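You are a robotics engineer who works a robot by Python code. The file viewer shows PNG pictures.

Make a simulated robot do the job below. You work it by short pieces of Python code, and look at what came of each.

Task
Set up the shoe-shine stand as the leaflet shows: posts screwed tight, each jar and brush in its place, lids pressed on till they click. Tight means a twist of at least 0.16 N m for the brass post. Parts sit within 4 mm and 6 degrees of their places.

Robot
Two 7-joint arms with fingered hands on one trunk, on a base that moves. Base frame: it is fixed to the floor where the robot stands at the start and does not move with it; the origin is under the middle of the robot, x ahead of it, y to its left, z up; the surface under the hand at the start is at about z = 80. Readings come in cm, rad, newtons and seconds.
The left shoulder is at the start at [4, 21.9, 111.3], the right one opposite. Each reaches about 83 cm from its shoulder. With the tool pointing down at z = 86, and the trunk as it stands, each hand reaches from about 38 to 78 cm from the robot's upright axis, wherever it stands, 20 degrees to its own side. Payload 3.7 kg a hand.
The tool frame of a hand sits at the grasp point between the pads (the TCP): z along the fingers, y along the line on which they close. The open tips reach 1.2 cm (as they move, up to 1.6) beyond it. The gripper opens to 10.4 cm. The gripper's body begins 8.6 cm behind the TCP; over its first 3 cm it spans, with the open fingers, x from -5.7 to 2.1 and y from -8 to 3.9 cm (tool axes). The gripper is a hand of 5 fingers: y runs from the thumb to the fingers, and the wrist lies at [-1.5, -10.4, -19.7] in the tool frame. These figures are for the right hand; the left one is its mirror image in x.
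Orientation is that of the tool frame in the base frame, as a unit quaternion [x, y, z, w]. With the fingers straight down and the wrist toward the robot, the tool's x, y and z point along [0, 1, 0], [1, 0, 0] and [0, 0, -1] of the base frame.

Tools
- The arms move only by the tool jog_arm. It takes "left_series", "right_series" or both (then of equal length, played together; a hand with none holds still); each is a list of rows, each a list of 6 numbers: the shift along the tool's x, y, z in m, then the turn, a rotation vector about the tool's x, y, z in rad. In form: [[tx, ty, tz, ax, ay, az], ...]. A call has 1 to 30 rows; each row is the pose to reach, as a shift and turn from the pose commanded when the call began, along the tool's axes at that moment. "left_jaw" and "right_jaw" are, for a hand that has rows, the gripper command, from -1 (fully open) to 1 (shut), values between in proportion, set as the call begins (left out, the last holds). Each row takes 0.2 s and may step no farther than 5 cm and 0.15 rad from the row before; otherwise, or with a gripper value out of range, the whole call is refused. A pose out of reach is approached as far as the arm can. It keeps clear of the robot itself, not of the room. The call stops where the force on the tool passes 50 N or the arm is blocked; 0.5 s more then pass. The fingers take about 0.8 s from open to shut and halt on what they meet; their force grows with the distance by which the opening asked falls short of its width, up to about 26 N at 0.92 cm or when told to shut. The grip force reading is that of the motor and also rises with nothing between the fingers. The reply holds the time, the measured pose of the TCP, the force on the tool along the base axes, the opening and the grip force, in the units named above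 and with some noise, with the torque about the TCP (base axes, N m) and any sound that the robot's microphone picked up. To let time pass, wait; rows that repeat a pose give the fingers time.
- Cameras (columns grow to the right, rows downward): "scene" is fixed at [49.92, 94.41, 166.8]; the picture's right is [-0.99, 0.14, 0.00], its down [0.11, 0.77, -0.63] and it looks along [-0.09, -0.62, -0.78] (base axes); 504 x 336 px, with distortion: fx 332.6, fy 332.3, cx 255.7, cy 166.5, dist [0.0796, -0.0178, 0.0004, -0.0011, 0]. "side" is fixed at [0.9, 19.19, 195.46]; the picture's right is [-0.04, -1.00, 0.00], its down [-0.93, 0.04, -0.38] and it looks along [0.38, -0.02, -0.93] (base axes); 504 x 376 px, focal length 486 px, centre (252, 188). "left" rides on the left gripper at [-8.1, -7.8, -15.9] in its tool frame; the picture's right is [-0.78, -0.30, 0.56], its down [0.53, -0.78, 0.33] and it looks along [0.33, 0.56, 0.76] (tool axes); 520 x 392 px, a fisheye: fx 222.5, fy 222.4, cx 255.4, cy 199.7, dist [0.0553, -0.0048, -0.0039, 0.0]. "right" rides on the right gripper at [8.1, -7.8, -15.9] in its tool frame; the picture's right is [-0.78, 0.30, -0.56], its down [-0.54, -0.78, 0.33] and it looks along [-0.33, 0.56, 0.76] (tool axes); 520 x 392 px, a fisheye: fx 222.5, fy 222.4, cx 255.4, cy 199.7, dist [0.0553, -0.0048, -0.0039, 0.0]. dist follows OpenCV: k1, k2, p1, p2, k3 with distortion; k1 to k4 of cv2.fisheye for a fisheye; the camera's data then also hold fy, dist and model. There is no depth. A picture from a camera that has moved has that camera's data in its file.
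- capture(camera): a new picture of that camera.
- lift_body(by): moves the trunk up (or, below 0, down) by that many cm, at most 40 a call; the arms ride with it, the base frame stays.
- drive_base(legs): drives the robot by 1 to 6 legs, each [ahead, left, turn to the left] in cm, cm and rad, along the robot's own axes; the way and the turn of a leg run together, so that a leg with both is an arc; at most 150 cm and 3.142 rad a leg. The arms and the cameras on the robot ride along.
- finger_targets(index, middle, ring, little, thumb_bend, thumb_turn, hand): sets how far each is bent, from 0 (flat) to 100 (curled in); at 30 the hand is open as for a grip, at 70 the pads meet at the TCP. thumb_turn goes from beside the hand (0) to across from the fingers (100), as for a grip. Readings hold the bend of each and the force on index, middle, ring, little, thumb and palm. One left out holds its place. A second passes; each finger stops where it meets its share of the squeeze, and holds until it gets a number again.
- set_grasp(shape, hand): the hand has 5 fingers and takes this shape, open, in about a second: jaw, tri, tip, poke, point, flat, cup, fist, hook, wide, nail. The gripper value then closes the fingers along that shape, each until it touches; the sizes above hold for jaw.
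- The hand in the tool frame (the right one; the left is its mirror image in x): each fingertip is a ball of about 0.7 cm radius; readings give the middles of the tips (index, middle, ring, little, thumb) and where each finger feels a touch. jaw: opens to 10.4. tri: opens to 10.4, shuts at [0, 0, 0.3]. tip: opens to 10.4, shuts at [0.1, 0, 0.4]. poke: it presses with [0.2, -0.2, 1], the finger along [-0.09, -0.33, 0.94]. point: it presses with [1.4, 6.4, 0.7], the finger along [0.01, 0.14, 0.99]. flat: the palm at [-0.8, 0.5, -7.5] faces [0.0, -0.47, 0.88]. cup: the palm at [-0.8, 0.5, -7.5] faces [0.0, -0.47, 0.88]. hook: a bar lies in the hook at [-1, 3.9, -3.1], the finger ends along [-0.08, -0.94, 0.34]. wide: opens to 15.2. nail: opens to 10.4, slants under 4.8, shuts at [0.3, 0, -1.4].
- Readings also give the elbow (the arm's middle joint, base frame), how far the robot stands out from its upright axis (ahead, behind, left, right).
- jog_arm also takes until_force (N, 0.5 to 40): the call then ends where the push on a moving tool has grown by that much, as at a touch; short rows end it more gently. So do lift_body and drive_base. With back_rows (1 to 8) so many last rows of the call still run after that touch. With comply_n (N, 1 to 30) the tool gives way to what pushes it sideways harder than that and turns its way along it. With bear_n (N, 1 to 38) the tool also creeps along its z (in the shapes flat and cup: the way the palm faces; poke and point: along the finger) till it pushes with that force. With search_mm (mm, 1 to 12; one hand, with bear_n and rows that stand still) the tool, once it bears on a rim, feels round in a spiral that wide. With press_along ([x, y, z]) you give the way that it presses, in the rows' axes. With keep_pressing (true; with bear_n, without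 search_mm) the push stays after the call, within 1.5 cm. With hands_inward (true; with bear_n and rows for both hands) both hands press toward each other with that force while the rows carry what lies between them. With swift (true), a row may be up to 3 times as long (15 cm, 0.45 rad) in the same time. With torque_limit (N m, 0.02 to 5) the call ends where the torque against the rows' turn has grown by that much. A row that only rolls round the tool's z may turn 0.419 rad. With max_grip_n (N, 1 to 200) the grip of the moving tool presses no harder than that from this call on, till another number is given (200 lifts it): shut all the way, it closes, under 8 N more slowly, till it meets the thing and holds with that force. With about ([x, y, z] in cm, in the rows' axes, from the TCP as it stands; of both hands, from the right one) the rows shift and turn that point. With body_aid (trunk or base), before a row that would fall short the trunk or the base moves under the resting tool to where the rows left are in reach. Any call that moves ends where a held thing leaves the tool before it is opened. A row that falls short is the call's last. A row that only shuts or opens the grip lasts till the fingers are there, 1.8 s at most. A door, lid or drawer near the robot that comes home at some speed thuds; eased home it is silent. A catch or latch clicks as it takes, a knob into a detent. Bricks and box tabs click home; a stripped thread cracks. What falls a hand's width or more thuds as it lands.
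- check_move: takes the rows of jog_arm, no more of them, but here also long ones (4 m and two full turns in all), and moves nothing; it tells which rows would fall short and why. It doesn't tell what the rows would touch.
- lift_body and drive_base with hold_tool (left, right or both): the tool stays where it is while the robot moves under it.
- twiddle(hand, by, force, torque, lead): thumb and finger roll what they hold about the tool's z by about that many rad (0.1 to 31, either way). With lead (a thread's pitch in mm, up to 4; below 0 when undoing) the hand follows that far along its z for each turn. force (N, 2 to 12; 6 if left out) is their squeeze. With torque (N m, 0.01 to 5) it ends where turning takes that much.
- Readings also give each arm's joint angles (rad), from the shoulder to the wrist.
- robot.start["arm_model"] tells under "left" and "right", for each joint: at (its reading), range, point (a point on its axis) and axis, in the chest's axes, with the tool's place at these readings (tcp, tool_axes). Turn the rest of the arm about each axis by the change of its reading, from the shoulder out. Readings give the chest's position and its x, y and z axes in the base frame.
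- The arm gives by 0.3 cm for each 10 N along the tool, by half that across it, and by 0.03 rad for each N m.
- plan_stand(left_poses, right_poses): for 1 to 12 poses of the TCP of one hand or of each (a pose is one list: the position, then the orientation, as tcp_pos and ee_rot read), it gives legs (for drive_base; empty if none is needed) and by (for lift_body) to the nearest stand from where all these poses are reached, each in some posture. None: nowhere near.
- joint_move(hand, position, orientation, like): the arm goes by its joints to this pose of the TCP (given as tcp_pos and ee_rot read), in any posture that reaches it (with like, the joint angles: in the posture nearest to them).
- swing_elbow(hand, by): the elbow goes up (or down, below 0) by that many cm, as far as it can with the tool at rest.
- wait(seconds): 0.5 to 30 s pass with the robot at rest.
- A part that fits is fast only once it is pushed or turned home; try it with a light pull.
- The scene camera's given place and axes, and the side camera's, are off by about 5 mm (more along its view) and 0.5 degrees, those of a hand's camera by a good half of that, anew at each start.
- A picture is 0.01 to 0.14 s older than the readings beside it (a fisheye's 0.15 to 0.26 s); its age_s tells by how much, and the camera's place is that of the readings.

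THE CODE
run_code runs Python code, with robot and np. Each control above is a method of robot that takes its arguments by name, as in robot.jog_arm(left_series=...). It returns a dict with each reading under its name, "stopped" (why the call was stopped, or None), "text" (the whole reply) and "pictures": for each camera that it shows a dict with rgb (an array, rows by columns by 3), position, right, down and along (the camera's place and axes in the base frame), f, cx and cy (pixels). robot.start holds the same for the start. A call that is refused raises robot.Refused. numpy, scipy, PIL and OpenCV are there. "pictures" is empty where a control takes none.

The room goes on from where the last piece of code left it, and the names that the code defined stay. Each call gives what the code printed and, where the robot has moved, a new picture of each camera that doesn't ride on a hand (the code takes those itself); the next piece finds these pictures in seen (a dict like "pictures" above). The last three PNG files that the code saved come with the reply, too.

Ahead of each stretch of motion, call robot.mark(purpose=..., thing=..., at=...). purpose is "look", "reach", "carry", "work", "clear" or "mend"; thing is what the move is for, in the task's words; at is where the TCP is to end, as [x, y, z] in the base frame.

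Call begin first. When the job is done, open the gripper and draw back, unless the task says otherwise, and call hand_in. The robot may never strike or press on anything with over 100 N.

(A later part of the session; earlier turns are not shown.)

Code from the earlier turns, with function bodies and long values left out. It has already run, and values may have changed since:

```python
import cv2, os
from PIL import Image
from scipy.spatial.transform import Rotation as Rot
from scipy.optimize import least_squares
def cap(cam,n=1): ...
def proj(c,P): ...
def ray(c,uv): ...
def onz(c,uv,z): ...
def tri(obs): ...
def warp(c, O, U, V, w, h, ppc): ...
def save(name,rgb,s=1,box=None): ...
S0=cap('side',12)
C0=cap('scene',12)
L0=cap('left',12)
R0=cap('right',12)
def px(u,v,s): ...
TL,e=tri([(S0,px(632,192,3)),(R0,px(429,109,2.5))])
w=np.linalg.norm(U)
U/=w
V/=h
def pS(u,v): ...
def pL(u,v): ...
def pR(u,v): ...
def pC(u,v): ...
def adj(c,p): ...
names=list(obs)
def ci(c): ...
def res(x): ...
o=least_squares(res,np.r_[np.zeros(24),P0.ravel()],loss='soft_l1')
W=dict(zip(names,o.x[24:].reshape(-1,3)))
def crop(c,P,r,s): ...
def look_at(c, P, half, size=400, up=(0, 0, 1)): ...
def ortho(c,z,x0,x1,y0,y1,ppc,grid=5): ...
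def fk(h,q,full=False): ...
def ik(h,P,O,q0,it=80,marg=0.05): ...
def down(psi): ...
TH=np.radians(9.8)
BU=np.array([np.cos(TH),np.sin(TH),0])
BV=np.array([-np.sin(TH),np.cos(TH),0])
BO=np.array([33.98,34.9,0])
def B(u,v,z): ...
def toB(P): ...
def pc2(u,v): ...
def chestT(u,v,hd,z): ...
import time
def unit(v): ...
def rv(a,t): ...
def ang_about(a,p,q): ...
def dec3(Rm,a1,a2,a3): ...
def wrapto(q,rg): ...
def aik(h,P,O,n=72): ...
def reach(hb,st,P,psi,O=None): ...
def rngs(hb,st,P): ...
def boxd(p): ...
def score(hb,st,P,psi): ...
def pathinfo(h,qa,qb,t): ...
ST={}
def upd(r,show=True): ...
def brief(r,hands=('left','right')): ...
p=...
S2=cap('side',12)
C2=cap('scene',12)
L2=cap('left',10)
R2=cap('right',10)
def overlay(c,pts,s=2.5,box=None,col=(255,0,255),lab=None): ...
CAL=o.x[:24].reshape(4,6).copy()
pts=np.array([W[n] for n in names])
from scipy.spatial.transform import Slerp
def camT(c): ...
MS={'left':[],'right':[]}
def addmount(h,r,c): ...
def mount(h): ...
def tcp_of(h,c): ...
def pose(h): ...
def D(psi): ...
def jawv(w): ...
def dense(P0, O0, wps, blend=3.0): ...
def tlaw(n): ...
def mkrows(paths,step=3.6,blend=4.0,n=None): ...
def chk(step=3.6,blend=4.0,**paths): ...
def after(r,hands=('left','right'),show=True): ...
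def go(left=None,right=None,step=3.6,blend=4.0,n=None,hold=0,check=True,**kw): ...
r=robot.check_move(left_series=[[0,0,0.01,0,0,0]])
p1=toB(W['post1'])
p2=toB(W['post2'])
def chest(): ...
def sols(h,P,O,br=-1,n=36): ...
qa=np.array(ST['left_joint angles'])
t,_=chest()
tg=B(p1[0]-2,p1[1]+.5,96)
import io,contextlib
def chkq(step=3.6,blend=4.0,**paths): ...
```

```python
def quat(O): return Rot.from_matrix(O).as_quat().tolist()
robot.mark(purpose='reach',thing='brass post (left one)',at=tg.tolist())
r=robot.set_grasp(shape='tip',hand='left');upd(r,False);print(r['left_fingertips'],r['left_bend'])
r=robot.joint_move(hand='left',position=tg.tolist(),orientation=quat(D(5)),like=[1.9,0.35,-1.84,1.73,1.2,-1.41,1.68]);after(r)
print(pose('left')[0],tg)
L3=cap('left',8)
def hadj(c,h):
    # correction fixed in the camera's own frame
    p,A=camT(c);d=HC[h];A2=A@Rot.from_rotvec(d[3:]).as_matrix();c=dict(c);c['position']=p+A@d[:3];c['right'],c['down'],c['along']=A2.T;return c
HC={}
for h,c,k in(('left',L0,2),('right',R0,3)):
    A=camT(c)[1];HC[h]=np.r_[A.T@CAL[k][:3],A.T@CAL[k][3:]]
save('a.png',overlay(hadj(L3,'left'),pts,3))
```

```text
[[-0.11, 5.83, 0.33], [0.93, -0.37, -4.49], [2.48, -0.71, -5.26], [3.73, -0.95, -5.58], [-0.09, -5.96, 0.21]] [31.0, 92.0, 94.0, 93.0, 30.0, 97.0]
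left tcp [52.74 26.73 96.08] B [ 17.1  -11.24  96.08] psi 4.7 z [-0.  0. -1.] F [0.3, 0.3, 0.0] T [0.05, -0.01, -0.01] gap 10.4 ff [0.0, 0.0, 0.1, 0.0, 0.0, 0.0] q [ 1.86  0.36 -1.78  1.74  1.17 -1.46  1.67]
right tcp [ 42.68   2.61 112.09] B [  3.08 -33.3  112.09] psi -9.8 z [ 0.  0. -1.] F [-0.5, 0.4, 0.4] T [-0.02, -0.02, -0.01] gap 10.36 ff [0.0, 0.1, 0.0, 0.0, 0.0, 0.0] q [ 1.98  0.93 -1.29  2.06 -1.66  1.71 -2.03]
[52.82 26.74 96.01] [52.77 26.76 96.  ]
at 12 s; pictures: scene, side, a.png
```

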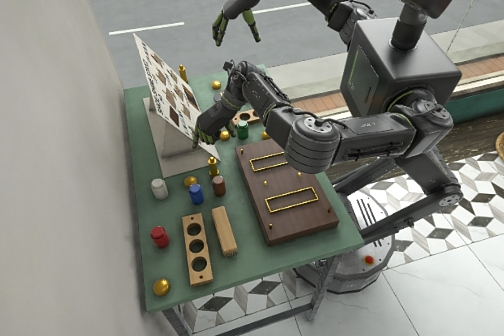

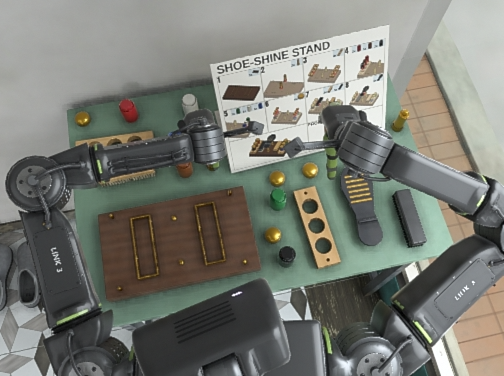

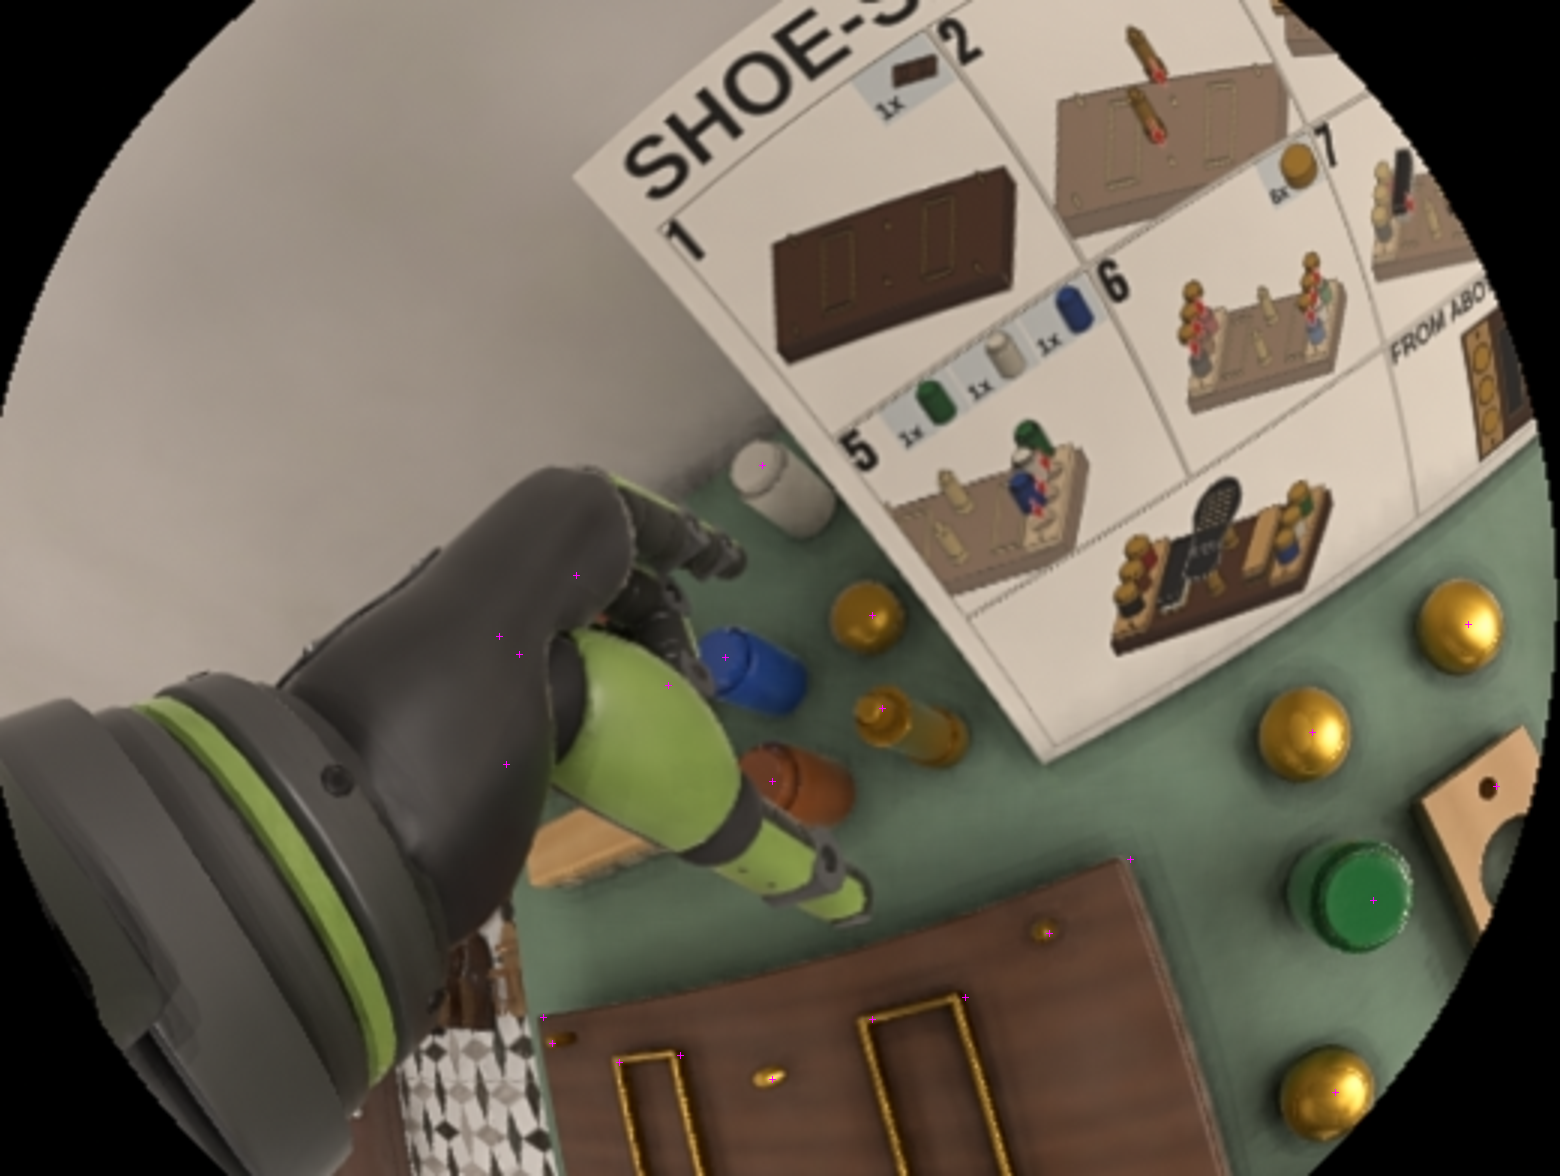

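```python
import datetime;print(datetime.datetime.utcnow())
from scipy.spatial import ConvexHull
from scipy.ndimage import map_coordinates, gaussian_filter1d
def circ(cen,r,n=48,a0=0,a1=2*np.pi,Rm=None):
    a=np.linspace(a0,a1,n,endpoint=False);X=np.c_[r*np.cos(a),r*np.sin(a),0*a];Tn=np.c_[-np.sin(a),np.cos(a),0*a]
    if Rm is not None: X=X@Rm.T;Tn=Tn@Rm.T
    return X+cen,Tn
def seg(a,b,n=12,m=.06):
    a=np.asarray(a,float);b=np.asarray(b,float);s=np.linspace(m,1-m,n)[:,None];return a+(b-a)*s,np.tile(unit(b-a),(n,1))
def cat(L): return np.vstack([l[0] for l in L]),np.vstack([l[1] for l in L])
def hull(c,X,n=80):
    d=X-np.asarray(c['position']);a=unit(d.mean(0));e1=unit(np.cross(a,[0.3,0.5,0.1]));e2=np.cross(a,e1)
    uv=np.c_[d@e1,d@e2]/(d@a)[:,None];v=ConvexHull(uv).vertices;v=np.r_[v,v[0]]
    s=np.r_[0,np.cumsum(np.linalg.norm(np.diff(uv[v],axis=0),axis=1))];ss=np.linspace(0,s[-1],n,endpoint=False)+1e-9
    i=np.searchsorted(s,ss)-1;f=((ss-s[i])/(s[i+1]-s[i]))[:,None]
    return X[v[i]]*(1-f)+X[v[i+1]]*f,unit(X[v[i+1]]-X[v[i]])
def sil(c,base,prof,Rm=None,n=80):
    Rm=np.eye(3) if Rm is None else Rm
    X=np.vstack([circ(np.array([0,0,z]),r,72)[0] for r,z in prof])@Rm.T+base
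    return hull(c,X,n)
def sil_union(c,base,parts,Rm=None,n=70):
    Hs=[sil(c,base,p,Rm,n) for p in parts];polys=[proj(c,h[0]).astype(np.float32) for h in Hs];out=[]
    for i,h in enumerate(Hs):
        k=np.array([all(cv2.pointPolygonTest(polys[j],(float(u),float(v)),True)<-0.05 for j in range(len(Hs)) if j!=i) for u,v in polys[i]])
        out.append((h[0][k],h[1][k]))
    return cat(out)
def find_edges(c,X,Tn,search=3.):
    uv=proj(c,X);t=unit(proj(c,X+.01*Tn)-uv);nn=np.c_[-t[:,1],t[:,0]]
    s=np.arange(-search-1,search+1.01,.2);im=c.get('sq')
    if im is None: im=np.sqrt(np.asarray(c['rgb'],np.float32)+4)
    pr=0
    for o_ in(-.6,0,.6):
        p=uv[:,None]+s[None,:,None]*nn[:,None]+o_*t[:,None]
        pr=pr+cv2.remap(im,p[...,0].astype(np.float32),p[...,1].astype(np.float32),cv2.INTER_CUBIC)/3
    g=gaussian_filter1d(pr,2.5,axis=1,order=1)*5;lum=g.mean(2,keepdims=True)
    g=np.sqrt((lum[...,0]**2)+4*((g-lum)**2).sum(2))
    gw=g*np.exp(-.5*(s/(search*.8))**2);pk=np.zeros_like(g,bool);pk[:,1:-1]=(g[:,1:-1]>=g[:,:-2])&(g[:,1:-1]>g[:,2:])
    j=np.clip((gw*pk).argmax(1),1,len(s)-2);i=np.arange(len(j));a,b,d=g[i,j-1],g[i,j],g[i,j+1]
    off=s[j]+.2*np.clip(.5*(a-d)/np.minimum(a-2*b+d,-1e-9),-1,1);H,W_=im.shape[:2]
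    ok=pk[i,j]&(b>.15)&(uv[:,0]>3)&(uv[:,0]<W_-4)&(uv[:,1]>3)&(uv[:,1]<H-4)
    if c.get('model')=='fisheye': ok&=np.hypot(uv[:,0]-260,uv[:,1]-196)<252
    return uv+off[:,None]*nn,nn,np.where(ok,np.minimum(1,b/.8),0)
def fit(views,model,x0,sig,search=(4,2.5,1.5,1.5),keep=None):
    # model(c,x,frozen)->(X,T); least squares on edge distances, views share x
    x0=np.array(x0,float);x=x0.copy();sig=np.array(sig,float)
    for sr in search:
        Js=[];rs=[];ws=[]
        for c in views:
            X,Tn=model(c,x)
            if keep is not None: k=keep(c,X);X=X[k];Tn=Tn[k]
            tg_,nn,w=find_edges(c,X,Tn,sr);uv=proj(c,X);r=((tg_-uv)*nn).sum(1);J=np.zeros((len(X),len(x)))
            for j in range(len(x)):
                dx=np.zeros(len(x));e=min(sig[j],.02)*.5;dx[j]=e;X2,T2=model(c,x+dx);u2=proj(c,X2)
                dd=np.linalg.norm(uv[:,None]-u2[None],axis=2).argmin(1);t2=unit(proj(c,X2+.01*T2)-u2)[dd];n2=np.c_[-t2[:,1],t2[:,0]]
                nm=unit(nn+n2*np.sign((n2*nn).sum(1))[:,None]+1e-12)
                J[:,j]=((u2[dd]-uv)*nm).sum(1)/e
            J[np.abs(J).max(1)>120]=0
            Js.append(J);rs.append(r);ws.append(w)
        J=np.vstack(Js);r=np.concatenate(rs);w=np.concatenate(ws);d=np.zeros(len(x))
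        for it in range(8):
            e=r-J@d;ww=w/(1+(e/(sr*.3))**2)/.5**2/3
            A=(J*ww[:,None]).T@J+np.diag(1/sig**2);d=np.linalg.solve(A,(J*ww[:,None]).T@r-(x-x0)/sig**2)
        x=x+d
    return x,float(((np.abs(r-J@d)<.6)&(w>.15)).mean())
def vview(c,P,half,size=400,up=(0,0,1),edges=(),marks=()):
    P=np.asarray(P,float);a=unit(P-np.asarray(c['position']));r=unit(np.cross(a,up));d=np.cross(a,r);ppc=size/(2*half)
    im=warp(c,P-half*r-half*d,r,d,2*half+1e-3,2*half+1e-3,ppc)[:size,:size].astype(np.uint8).copy()
    def pp(X):
        q=np.atleast_2d(X)-np.asarray(c['position']);q=q*(np.linalg.norm(P-c['position'])/(q@a))[:,None];return np.c_[q@r+half,q@d+half]*ppc
    cols=[(255,0,255),(0,255,255),(255,255,255),(255,60,0)]
    for i,E in enumerate(edges):
        for u,v in pp(E[0] if isinstance(E,tuple) else E):
            if abs(u)<9999 and abs(v)<9999: cv2.circle(im,(int(round(u*4)),int(round(v*4))),4,cols[i%4],-1,cv2.LINE_AA,2)
    for m in marks:
        u,v=pp(m)[0];cv2.drawMarker(im,(int(round(u)),int(round(v))),(0,255,255),cv2.MARKER_CROSS,11,1)
    return im
def grid(ims,n):
    ims=list(ims)
    while len(ims)%n: ims.append(np.zeros_like(ims[0]))
    return np.vstack([np.hstack(ims[i:i+n]) for i in range(0,len(ims),n)])
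l3=hadj(L3,'left')
save('a.png',grid([vview(l3,W['post1']-[0,0,4],5.5,600),vview(l3,W['white']-[0,0,3],5,600),vview(l3,W['lid2'],3.5,600),vview(l3,W['studF'],2.5,600),vview(l3,W['green']-[0,0,3],4,600),vview(l3,W['trR_FR'],4,600)],3))
TLf=W['post1']*0+TL
save('b.png',warp(l3,TL,U,V,w*.75,h,40))
```

```text
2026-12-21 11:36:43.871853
Traceback (most recent call last):
  File "code17", line 85, in <module>
    save('b.png',warp(l3,TL,U,V,w*.75,h,40))
                 ~~~~^^^^^^^^^^^^^^^^^^^^^^
  File "code2", line 53, in warp
    a=np.arange(int(w*ppc))/ppc;b=np.arange(int(h*ppc))/ppc
                                            ~~~^^^^^^^
ValueError: invalid literal for int() with base 10: 'rightrightrightrightrightrightrightrightrightrightrightrightrightrightrightrightrightrightrightrightrightrightrightrightrightrightrightrightrightrightrightrightrightrightrightrightrightrightrightrigh
at 12 s; pictures: a.png
```

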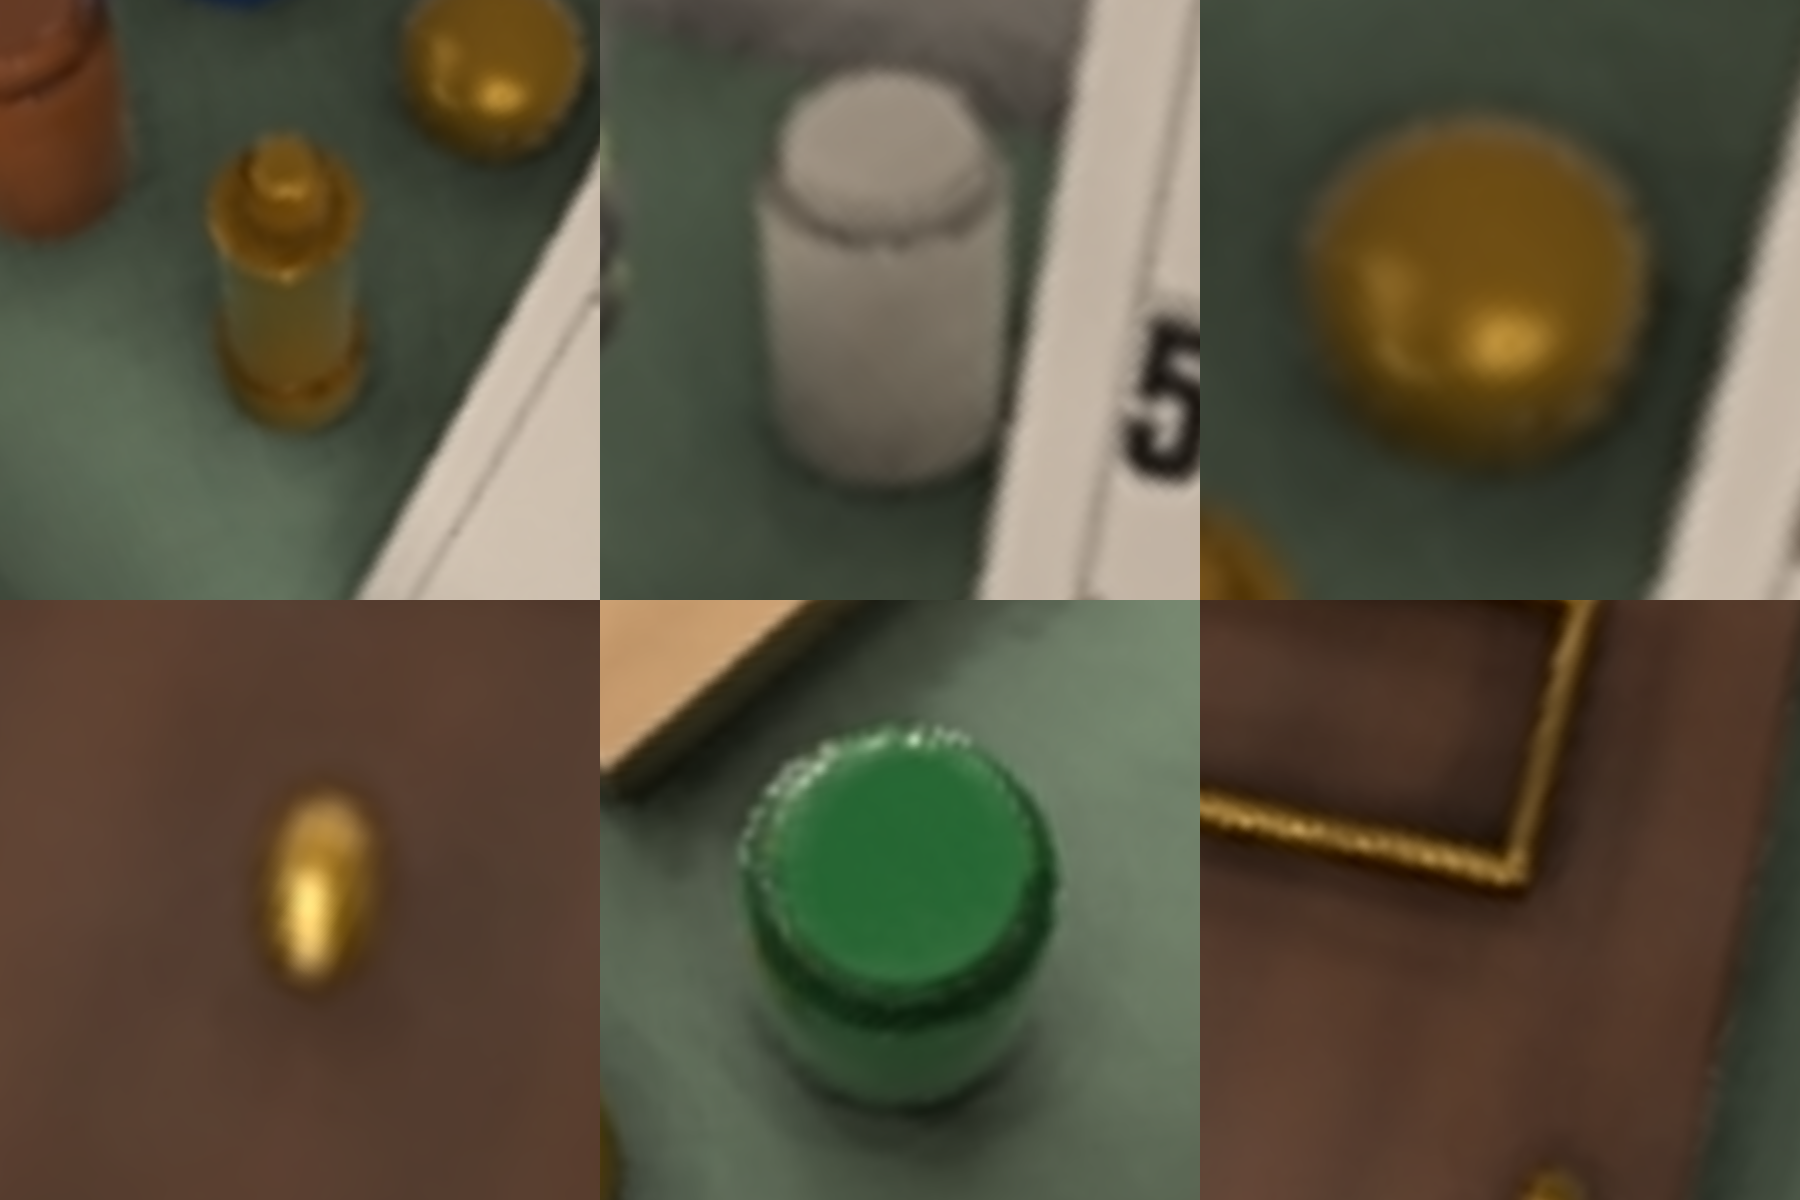

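```python
LW,LH=41.4,29.8
VIEWS={'S2':('side',S2),'C2':('scene',C2),'L0':('left',L0),'L2':('left',L2),'L3':('left',L3),'R0':('right',R0)}
for k,c,i in(('side',S0,0),('scene',C0,1)):
    A=camT(c)[1];HC[k]=np.r_[A.T@CAL[i][:3],A.T@CAL[i][3:]]
def vw(n): k,c=VIEWS[n];c.setdefault('sq',np.sqrt(np.asarray(c['rgb'],np.float32)+4));return hadj(c,k)
SH={'jar':[2.0,5.3,1.6,6.2],'lid':[2.0,1.0,1.7],'post':[1.45,.9,1.15,1.35,6.9,.6,8.3]}
def m_jar(c,base,s=None,Rm=None):
    r,h1,rn,h2=SH['jar'] if s is None else s
    return sil_union(c,base,[[(r-.1,0),(r,.1),(r,h1-.15),(r-.15,h1)],[(rn,h1),(rn,h2-.12),(rn-.12,h2)]],Rm)
def m_lid(c,base,s=None,Rm=None):
    r,h1,h2=SH['lid'] if s is None else s
    return sil(c,base,[(r,0)]+[(r*np.cos(a),h1+(h2-h1)*np.sin(a)) for a in np.linspace(0,1.5,7)],Rm)
def m_post(c,base,s=None,Rm=None):
    rf,hf,rs,rc,hc,rp,hp=SH['post'] if s is None else s
    return sil_union(c,base,[[(rf,0),(rf,hf)],[(rs,hf),(rs,hc-.3)],[(rc,hc-.3),(rc,hc)],[(rp,hc),(rp,hp-.2),(rp-.2,hp)]],Rm,50)
ZT=79.6
def fitshape(name,m,kind,vs):
    s=np.array(SH[kind]);x0=np.r_[W[name][:2],ZT,s]
    x,q=fit([vw(v) for v in vs],lambda c,x:m(c,x[:3],x[3:]),x0,[.5,.5,.4]+[.2]*len(s));print(name,x,q)
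    return [vview(vw(v),x[:3]+[0,0,{'jar':3,'lid':.8,'post':4}[kind]],{'jar':4.5,'lid':3,'post':5.5}[kind],300,edges=[m(vw(v),x[:3],x[3:])]) for v in vs]
ims=[]
ims+=fitshape('post1',m_post,'post',['S2','C2','L0','L2','L3','R0'])
ims+=fitshape('white',m_jar,'jar',['S2','C2','L0','L2','L3','R0'])
ims+=fitshape('blue',m_jar,'jar',['S2','C2','L0','L2','L3','R0'])
ims+=fitshape('lid3',m_lid,'lid',['S2','C2','L0','L3','R0'])
save('a.png',grid(ims,6))
```

```text
post1 [54.81 26.8  80.2   1.42  1.17  1.02  1.16  6.83  0.58  8.1 ] 0.6861313868613139
white [71.54 32.26 80.15  2.04  5.15  1.57  6.21] 0.788235294117647
blue [60.46 35.8  80.13  1.9   5.34  1.52  6.3 ] 0.7194388777555111
lid3 [50.22 10.15 79.84  1.8   1.05  1.97] 0.72
at 12 s; pictures: a.png
```

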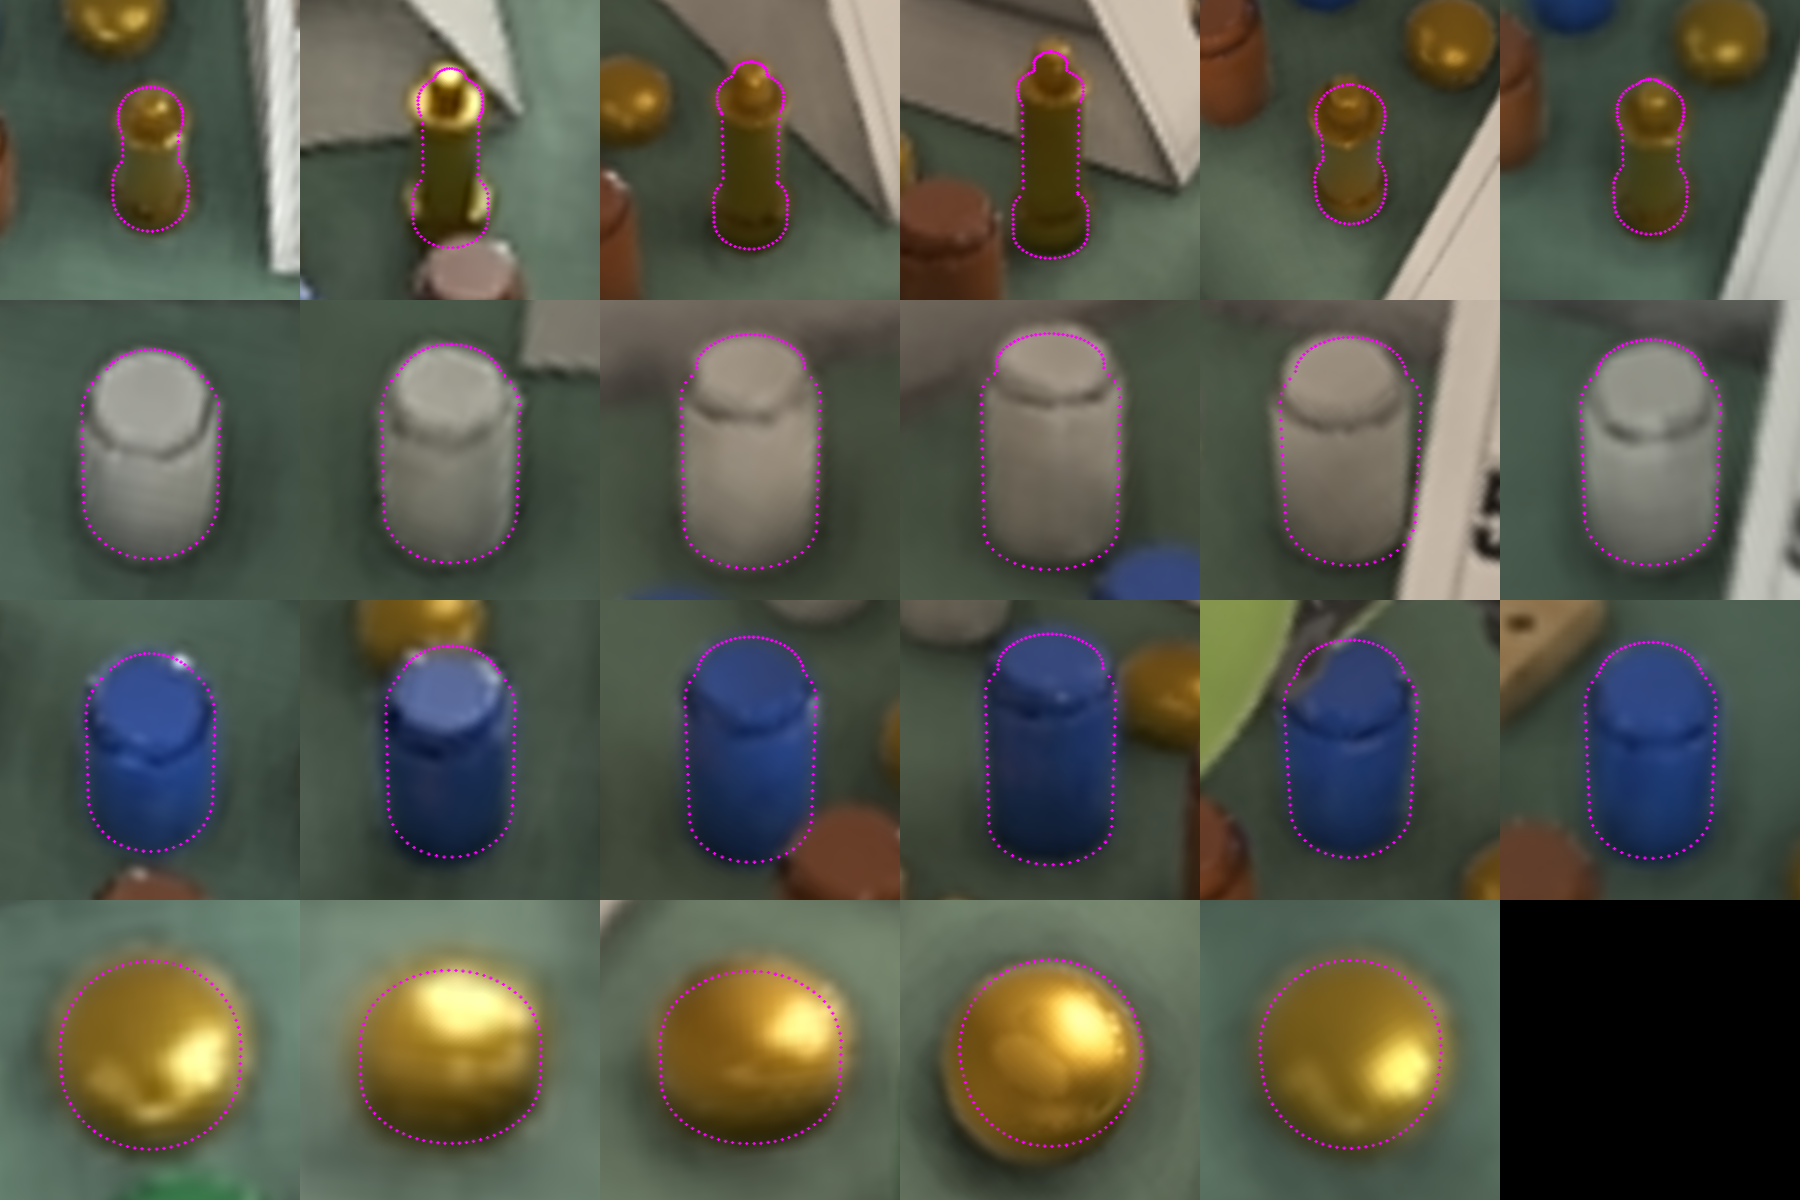

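```python
def prep(c): c['sq']=np.asarray(c['rgb'],np.float32)/20;return c
for n in VIEWS: prep(VIEWS[n][1])
ZT=80.0
SH={'jar':[2.0,5.3,1.6,6.3],'lid':[1.98,1.0,1.9],'post':[1.45,1.1,1.1,1.3,7.0,.6,8.4]}
def m_pin(c,base,s=(.4,2.2)): return sil(c,base,[(s[0],0),(s[0],s[1]-.25),(s[0]-.2,s[1])],n=30)
def m_stud(c,base,s=(.5,1.5)): return sil(c,base,[(s[0],0),(s[0],s[1]-.3),(s[0]-.2,s[1])],n=30)
FE={}
for n in['red','white','blue','brown','green','black']: FE[n]=dict(m=m_jar,P=np.r_[W[n][:2],ZT],dz=3.1)
for i in range(1,7): FE['lid%d'%i]=dict(m=m_lid,P=np.r_[W['lid%d'%i][:2],ZT],dz=.8)
for i in(1,2): FE['post%d'%i]=dict(m=m_post,P=np.r_[W['post%d'%i][:2],ZT],dz=4)
for n in['pinFL','pinFR','pinNL','pinNR']: FE[n]=dict(m=m_pin,P=np.r_[W[n][:2],83.5],dz=1.1)
for n in['studF','studN']: FE[n]=dict(m=m_stud,P=np.r_[W[n][:2],83.5],dz=.75)
def m_hole(c,P): return circ(P,2.08,40)
def m_shole(c,P): return circ(P,.45,16)
for rk,a,b in(('rk1','rk1_hR','rk1_hL'),('rk2','rk2_hN','rk2_hF')):
    cen=(W[a]+W[b])/2;cen[2]=82;d=unit((W[b]-W[a])*[1,1,0])
    for i,s in enumerate([-8.85,-5.2,0,5.2,8.85]): FE['%s_%d'%(rk,i)]=dict(m=m_shole if i in(0,4) else m_hole,P=cen+s*d,dz=0)
def observe(c,f,search=(4,2.5,1.5)):
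    uv=proj(c,f['P']+[0,0,f['dz']])[0];H,W_=c['rgb'].shape[:2]
    if not(8<uv[0]<W_-8 and 8<uv[1]<H-8) or (c.get('model')=='fisheye' and np.hypot(uv[0]-260,uv[1]-196)>245): return None,0
    x,q=fit([c],lambda c,x:f['m'](c,np.r_[x,f['P'][2]]),f['P'][:2],[1,1],search)
    return proj(c,np.r_[x,f['P'][2]+f['dz']])[0],q
OB={}
def gather(vn,only=None,skip=(),qmin=.7,show=None,search=(4,2.5,1.5)):
    c=vw(vn);ims=[];s=''
    for n,f in FE.items():
        if (only and n not in only) or n in skip or f.get('gone'): continue
        uv,q=observe(c,f,search);OB.pop((vn,n),None)
        if uv is None: continue
        if q>=qmin: OB[(vn,n)]=uv;s+=' %s(%.1f,%.1f)'%(n,*(uv-proj(c,f['P']+[0,0,f['dz']])[0]))
        P=onz(c,uv,f['P'][2]+f['dz']);im=vview(c,P,max(1.6,f['dz']*1.45,2.8 if f['m'] in(m_hole,m_lid) else 0),200,edges=[f['m'](c,P-[0,0,f['dz']])])
        cv2.putText(im,'%s %.2f'%(n,q),(2,12),0,.45,(255,255,255) if q>=qmin else (255,0,0),1);ims.append(im)
    print(vn,s)
    if show: save(show,grid(ims,8))
t0=time.time()
gather('S2',show='a.png');gather('C2');gather('L0');gather('L2');gather('L3',show='b.png');gather('R0',show='c.png');print(time.time()-t0)
```

```text
S2  red(-0.4,0.7) white(-0.3,-0.3) blue(-0.3,-0.0) brown(-0.6,-0.1) green(0.4,-0.4) black(-0.1,-0.1) lid1(0.2,0.8) lid4(-0.1,0.1) post1(-0.4,0.3) post2(0.7,0.3) pinFL(-0.2,-0.3) pinFR(-0.5,-0.3) rk1_0(0.1,0.5) rk1_1(0.2,0.6) rk1_2(0.1,0.6) rk1_3(0.1,0.7) rk1_4(0.3,0.8) rk2_0(-0.2,-0.0) rk2_1(-0.2,0.1) rk2_2(-0.3,0.1) rk2_3(-0.3,-0.0) rk2_4(-0.2,0.1)
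C2  red(0.2,0.6) white(-0.7,0.3) blue(-0.3,0.5) brown(-0.3,0.6) green(-0.5,-0.0) black(-0.5,0.0) lid3(0.0,0.6) lid4(-0.1,0.3) lid5(-0.1,0.5) lid6(0.1,0.9) post1(-0.4,0.5) post2(-0.1,-0.2) pinFL(-0.1,0.0) pinFR(-0.2,-0.5) pinNL(0.1,0.1) pinNR(-0.1,-0.4) studN(-0.2,-0.2) rk1_0(-0.1,0.6) rk1_1(-0.0,0.5) rk1_2(0.0,0.6) rk1_3(0.1,0.8) rk1_4(0.2,0.6) rk2_0(-0.2,0.5) rk2_1(-0.2,0.5) rk2_2(-0.3,0.5) rk2_3(-0.4,0.5) rk2_4(-0.2,0.4)
L0  red(0.0,0.7) white(-0.6,-0.2) blue(-0.4,0.3) brown(-0.6,0.4) green(-0.2,-0.2) lid2(0.2,0.3) lid3(0.0,0.5) lid4(-0.1,0.1) post1(-0.5,0.7) pinNR(-0.4,-0.3) rk1_0(0.2,0.6) rk1_1(0.5,0.5) rk1_2(0.6,0.5) rk2_4(-0.2,0.5)
L2  red(0.1,-0.6) white(-0.3,-1.3) blue(-0.3,-0.9) brown(-0.4,-0.8) lid2(0.3,-0.8) post1(-0.3,-0.6) pinFL(0.3,-1.3) rk1_0(0.4,-0.5) rk1_1(0.5,-0.6) rk1_2(0.5,-0.5) rk1_3(0.5,-0.4) rk1_4(0.9,-0.5)
L3  white(-1.6,0.3) green(-2.1,-1.0) lid2(-1.4,1.1) post1(-2.6,0.7)
R0  red(-0.5,0.4) white(0.3,-0.1) blue(-0.2,-0.0) brown(-0.1,-0.1) post1(-0.3,0.2) pinFR(0.2,0.3) rk1_0(0.1,0.8) rk1_1(0.1,0.8) rk1_2(0.0,0.8) rk2_0(-0.1,-0.3) rk2_1(-0.2,0.0) rk2_2(-0.2,0.0) rk2_3(-0.3,-0.0) rk2_4(-0.2,0.3)
5.716631889343262
at 12 s; pictures: a.png, b.png, c.png
```

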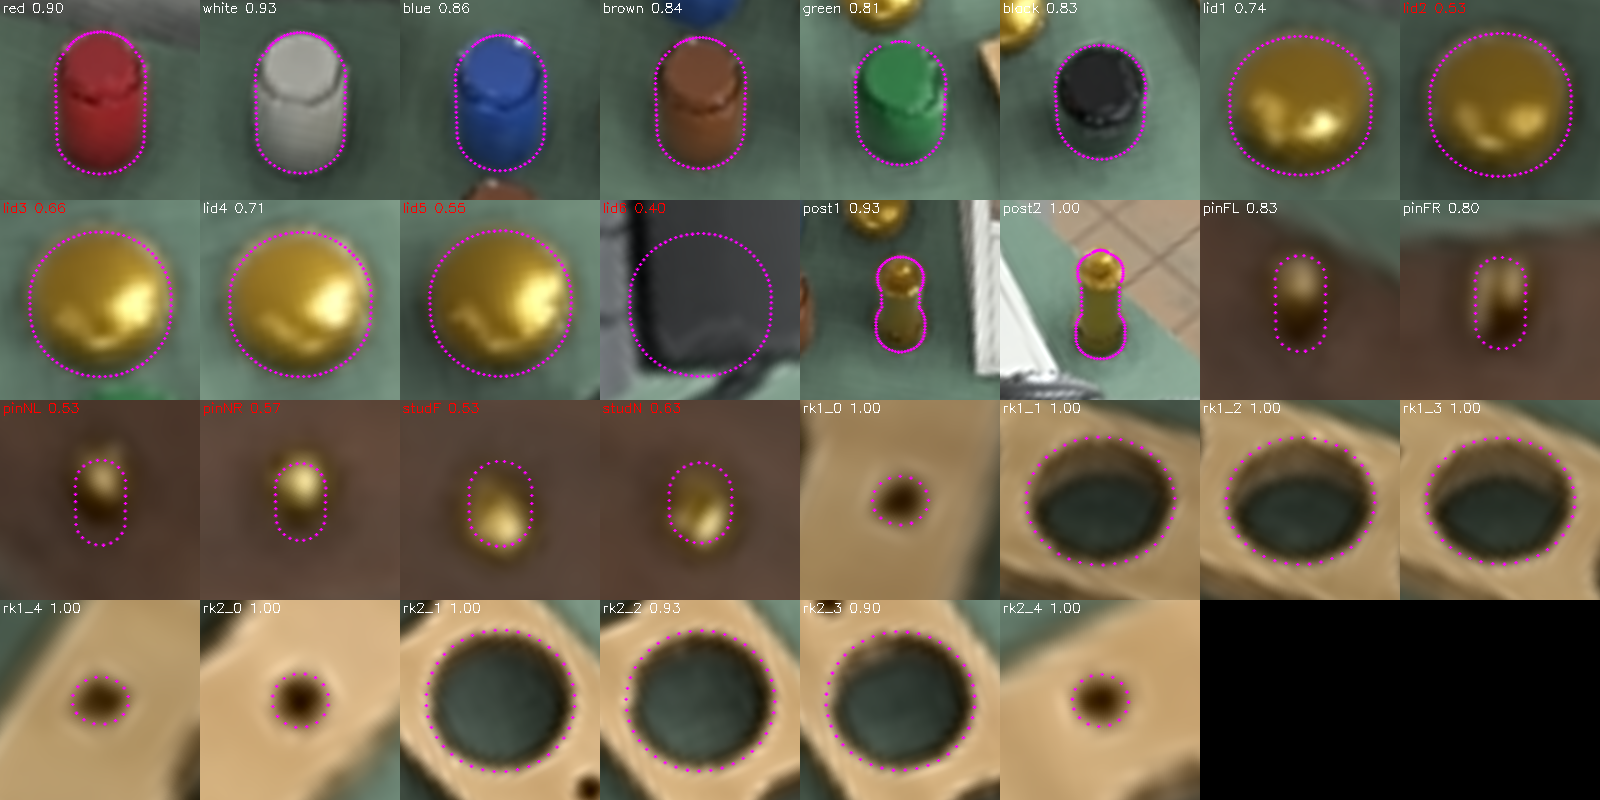

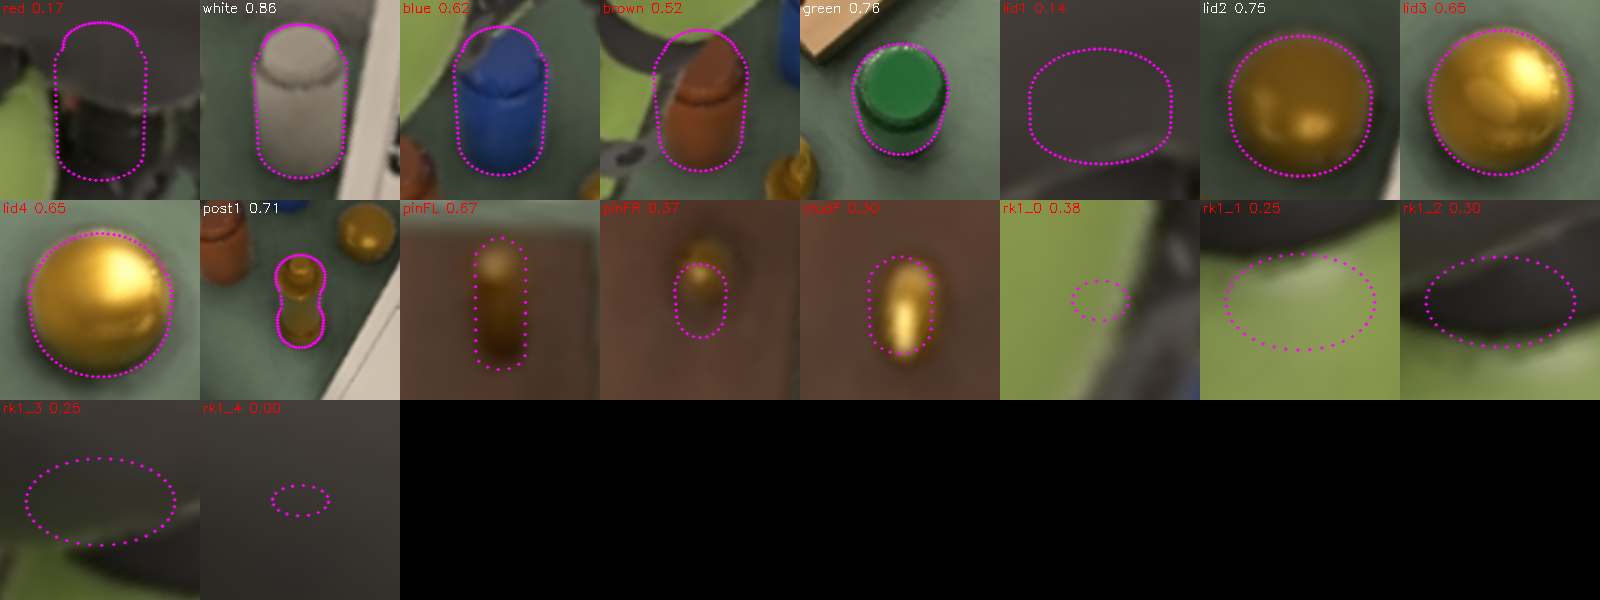

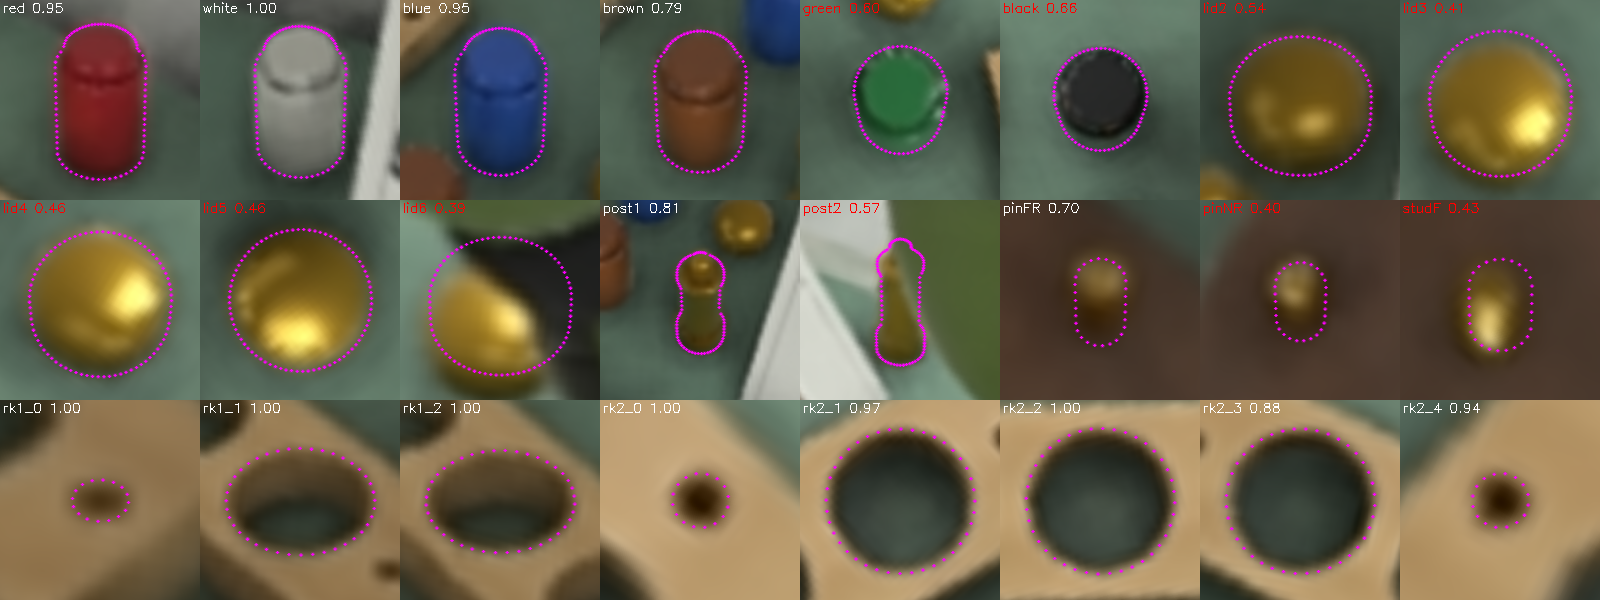

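```python
SH['lid']=[1.9,1.0,1.9];SH['jar']=[1.95,5.3,1.58,6.25]
# tray rails as bright ridges
def ridge(c,a,b,n=10):
    X,Tn=seg(a,b,n,.15);uv=proj(c,X);t=unit(proj(c,X+.01*Tn)-uv);nn=np.c_[-t[:,1],t[:,0]];s=np.arange(-5,5.01,.2)
    im=np.asarray(c['rgb'],np.float32);Y=(im[...,0]+im[...,1])/2-im[...,2]
    pr=0
    for o_ in(-1,0,1):
        p=uv[:,None]+s[None,:,None]*nn[:,None]+o_*t[:,None];pr=pr+cv2.remap(Y,p[...,0].astype(np.float32),p[...,1].astype(np.float32),cv2.INTER_CUBIC)/3
    lo=np.percentile(pr,20,axis=1)[:,None];hi=pr.max(1)[:,None];w=np.maximum(0,pr-(lo+.5*(hi-lo)));off=(w*s).sum(1)/(w.sum(1)+1e-9)
    ok=((hi-lo)[:,0]>25)&(np.abs(off)<3.5)&(np.hypot(uv[:,0]-260,uv[:,1]-196)<250 if c.get('model')=='fisheye' else True)&(uv[:,1]<im.shape[0]-6)&(uv[:,1]>5)
    return X[ok],(uv+off[:,None]*nn)[ok],nn[ok]
TR_=dict(u=7.35,vi=5.6,vo=10.05,z=84.4)
def rails(T_=None):
    T_=TR_ if T_ is None else T_;L=[]
    for s in(1,-1):
        u,a,b=T_['u'],s*T_['vi'],s*T_['vo'];L+=[((-u,a),(u,a)),((-u,b),(u,b)),((u,a),(u,b)),((-u,a),(-u,b))]
    return L
RO={}
def gather_rails(vn,skip=()):
    c=vw(vn);out=[]
    for i,(a,b) in enumerate(rails()):
        if i in skip: continue
        X,uv,nn=ridge(c,B(*a,TR_['z']),B(*b,TR_['z']),10 if i%4<2 else 5)
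        for x,p,n_ in zip(X,uv,nn):
            xb=toB(x);f=np.linalg.norm(xb[:2]-a)/np.linalg.norm(np.subtract(b,a));out.append((i,f,p,n_))
    RO[vn]=out
def setB(x,y,th):
    global BO,BU,BV,TH
    TH=th;BO=np.array([x,y,0.]);BU=np.array([np.cos(th),np.sin(th),0]);BV=np.array([-np.sin(th),np.cos(th),0])
ZH={'table':80.,'rack':82.}
def ba(verbose=True,zprior=None):
    global ZT
    fn=[n for n in FE if not n.startswith(('pin','stud')) and sum(1 for k in OB if k[1]==n)>=1];cn=['side','scene','left','right'];vn=list(VIEWS)
    x0=np.r_[np.concatenate([HC[k] for k in cn]),ZH['table'],ZH['rack'],BO[0],BO[1],TH,TR_['u'],TR_['vi'],TR_['vo'],TR_['z'],np.concatenate([FE[n]['P'][:2] for n in fn]),np.zeros(6*len(vn))]
    i0=33+2*len(fn);sv=dict(HC)
    OV={v:[(fn.index(n),uv) for (v_,n),uv in OB.items() if v_==v and n in fn] for v in vn}
    dz=np.array([FE[n]['dz'] for n in fn]);isr=np.array([n.startswith('rk') for n in fn])
    def rr(x,det=False):
        r=[];info=[]
        P=np.c_[x[33:i0].reshape(-1,2),np.where(isr,x[25],x[24])+dz];Lr=np.array(rails(dict(u=x[29],vi=x[30],vo=x[31])));cs_,sn=np.cos(x[28]),np.sin(x[28])
        for j,v in enumerate(vn):
            k,c=VIEWS[v];e=x[i0+6*j:i0+6*j+6];HC[k]=x[6*cn.index(k):][:6]+e;c=hadj(c,k);a=np.zeros(0);b=np.zeros(0)
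            if OV[v]: a=(proj(c,P[[o_[0] for o_ in OV[v]]])-np.array([o_[1] for o_ in OV[v]])).ravel();r.append(a/.25)
            if RO.get(v):
                I=np.array([o_[0] for o_ in RO[v]]);f=np.array([o_[1] for o_ in RO[v]])[:,None];q=Lr[I,0]*(1-f)+Lr[I,1]*f
                X=np.c_[x[26]+cs_*q[:,0]-sn*q[:,1],x[27]+sn*q[:,0]+cs_*q[:,1],np.full(len(q),x[32])]
                b=((proj(c,X)-np.array([o_[2] for o_ in RO[v]]))*np.array([o_[3] for o_ in RO[v]])).sum(1);r.append(b/.6)
            r.append(e/np.array([.03]*3+[.0007]*3));info.append((v,a,b,e))
        for i,s in enumerate([1,1,.55,.55]): r+=[x[6*i:6*i+3]/(.5*s),x[6*i+3:6*i+6]/(.0087*s)]
        if zprior: r.append([(x[24]-zprior[0])/zprior[1]])
        return info if det else np.concatenate(r)
    o=least_squares(rr,x0,loss='soft_l1',x_scale='jac',max_nfev=25);x=o.x;info=rr(x,True)
    for i,k in enumerate(cn): HC[k]=x[6*i:6*i+6].copy()
    ZH['table'],ZH['rack']=x[24:26];ZT=x[24];setB(*x[26:29]);TR_.update(u=x[29],vi=x[30],vo=x[31],z=x[32])
    for j,n in enumerate(fn): FE[n]['P']=np.r_[x[33+2*j:35+2*j],x[25] if isr[j] else x[24]]
    if verbose:
        sd=np.sqrt(np.diag(np.linalg.pinv(o.jac.T@o.jac)))
        for i,k in enumerate(cn): print(k,HC[k]*[1,1,1,57.3,57.3,57.3],'sd',sd[6*i:6*i+6]*[1,1,1,57.3,57.3,57.3])
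        print('ZT %.2f rack %.2f'%tuple(x[24:26]),'board',BO,'%.2f'%np.degrees(TH),{k:round(float(v),2) for k,v in TR_.items()},'sd',sd[24:29])
        print('; '.join('%s %.2f/%.2f'%(v,np.sqrt(np.mean(a**2)) if len(a) else 0,np.sqrt(np.mean(b**2)) if len(b) else 0) for v,a,b,e in info))
for it in range(2):
    with contextlib.redirect_stdout(io.StringIO()):
        for v in VIEWS: gather(v,qmin=.62,skip=('pinFL','pinFR','pinNL','pinNR','studF','studN')+(('blue','brown') if v=='L3' else ('lid6','post2') if v=='R0' else ()));gather_rails(v)
    ba()
for n in FE: print(n,toB(FE[n]['P']),end='; ')
```

```text
side [ 0.46  0.15  0.82  0.11 -0.16 -0.03] sd [0.37 0.36 0.39 0.18 0.14 0.11]
scene [-0.03  0.27  0.11 -0.18 -0.12 -0.03] sd [0.3  0.33 0.26 0.13 0.15 0.12]
left [ 0.02  0.18 -0.43 -0.13 -0.37  0.07] sd [0.22 0.24 0.31 0.1  0.09 0.09]
right [-0.4  -0.43 -0.25 -0.28 -0.21 -0.02] sd [0.32 0.26 0.27 0.15 0.21 0.12]
ZT 80.31 rack 82.18 board [33.84 35.24  0.  ] 9.81 {'u': 7.28, 'vi': 5.58, 'vo': 9.96, 'z': 84.97} sd [0.29 0.29 0.24 0.24 0.  ]
S2 0.07/0.09; C2 0.10/0.20; L0 0.12/0.08; L2 0.08/0.24; L3 0.11/0.14; R0 0.10/0.10
side [ 0.41  0.14  0.79  0.11 -0.13 -0.04] sd [0.36 0.36 0.38 0.17 0.14 0.11]
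scene [-0.03  0.27  0.11 -0.18 -0.12 -0.05] sd [0.3  0.33 0.26 0.12 0.15 0.11]
left [ 0.01  0.18 -0.43 -0.13 -0.36  0.07] sd [0.22 0.24 0.3  0.09 0.09 0.09]
right [-0.39 -0.44 -0.24 -0.28 -0.23 -0.02] sd [0.32 0.26 0.27 0.15 0.22 0.12]
ZT 80.30 rack 82.18 board [33.84 35.24  0.  ] 9.83 {'u': 7.28, 'vi': 5.58, 'vo': 9.96, 'z': 84.97} sd [0.29 0.29 0.24 0.24 0.  ]
S2 0.07/0.09; C2 0.10/0.18; L0 0.11/0.08; L2 0.07/0.08; L3 0.08/0.12; R0 0.10/0.09
red [38.16  7.3  80.3 ]; white [36.31 -8.87 80.3 ]; blue [26.13 -3.58 80.3 ]; brown [19.   -4.42 80.3 ]; green [  5.31 -25.52  80.3 ]; black [ -9.13 -24.24  80.3 ]; lid1 [39.78 20.1  80.3 ]; lid2 [ 26.98 -10.24  80.3 ]; lid3 [ 11.7  -26.96  80.3 ]; lid4 [ 12.13 -35.74  80.3 ]; lid5 [ -2.66 -22.52  80.3 ]; lid6 [  7.79 -55.66  80.3 ]; post1 [ 19.01 -11.5   80.3 ]; post2 [ 19.7  -61.81  80.3 ]; pinFL [ 8.97 14.12 83.5 ]; pinFR [  8.86 -14.8   83.5 ]; pinNL [-8.67 14.15 83.5 ]; pinNR [ -8.83 -14.81  83.5 ]; studF [ 5.64 -0.38 83.5 ]; studN [-5.5  -0.36 83.5 ]; rk1_0 [28.87  3.56 82.18]; rk1_1 [29.07  7.16 82.18]; rk1_2 [29.36 12.34 82.18]; rk1_3 [29.65 17.51 82.18]; rk1_4 [29.82 21.05 82.18]; rk2_0 [-11.62 -33.72  82.18]; rk2_1 [ -8.04 -33.54  82.18]; rk2_2 [ -2.87 -33.27  82.18]; rk2_3 [  2.32 -32.98  82.18]; rk2_4 [  5.88 -32.83  82.18];
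at 12 s; pictures: none, as the robot has not moved
```

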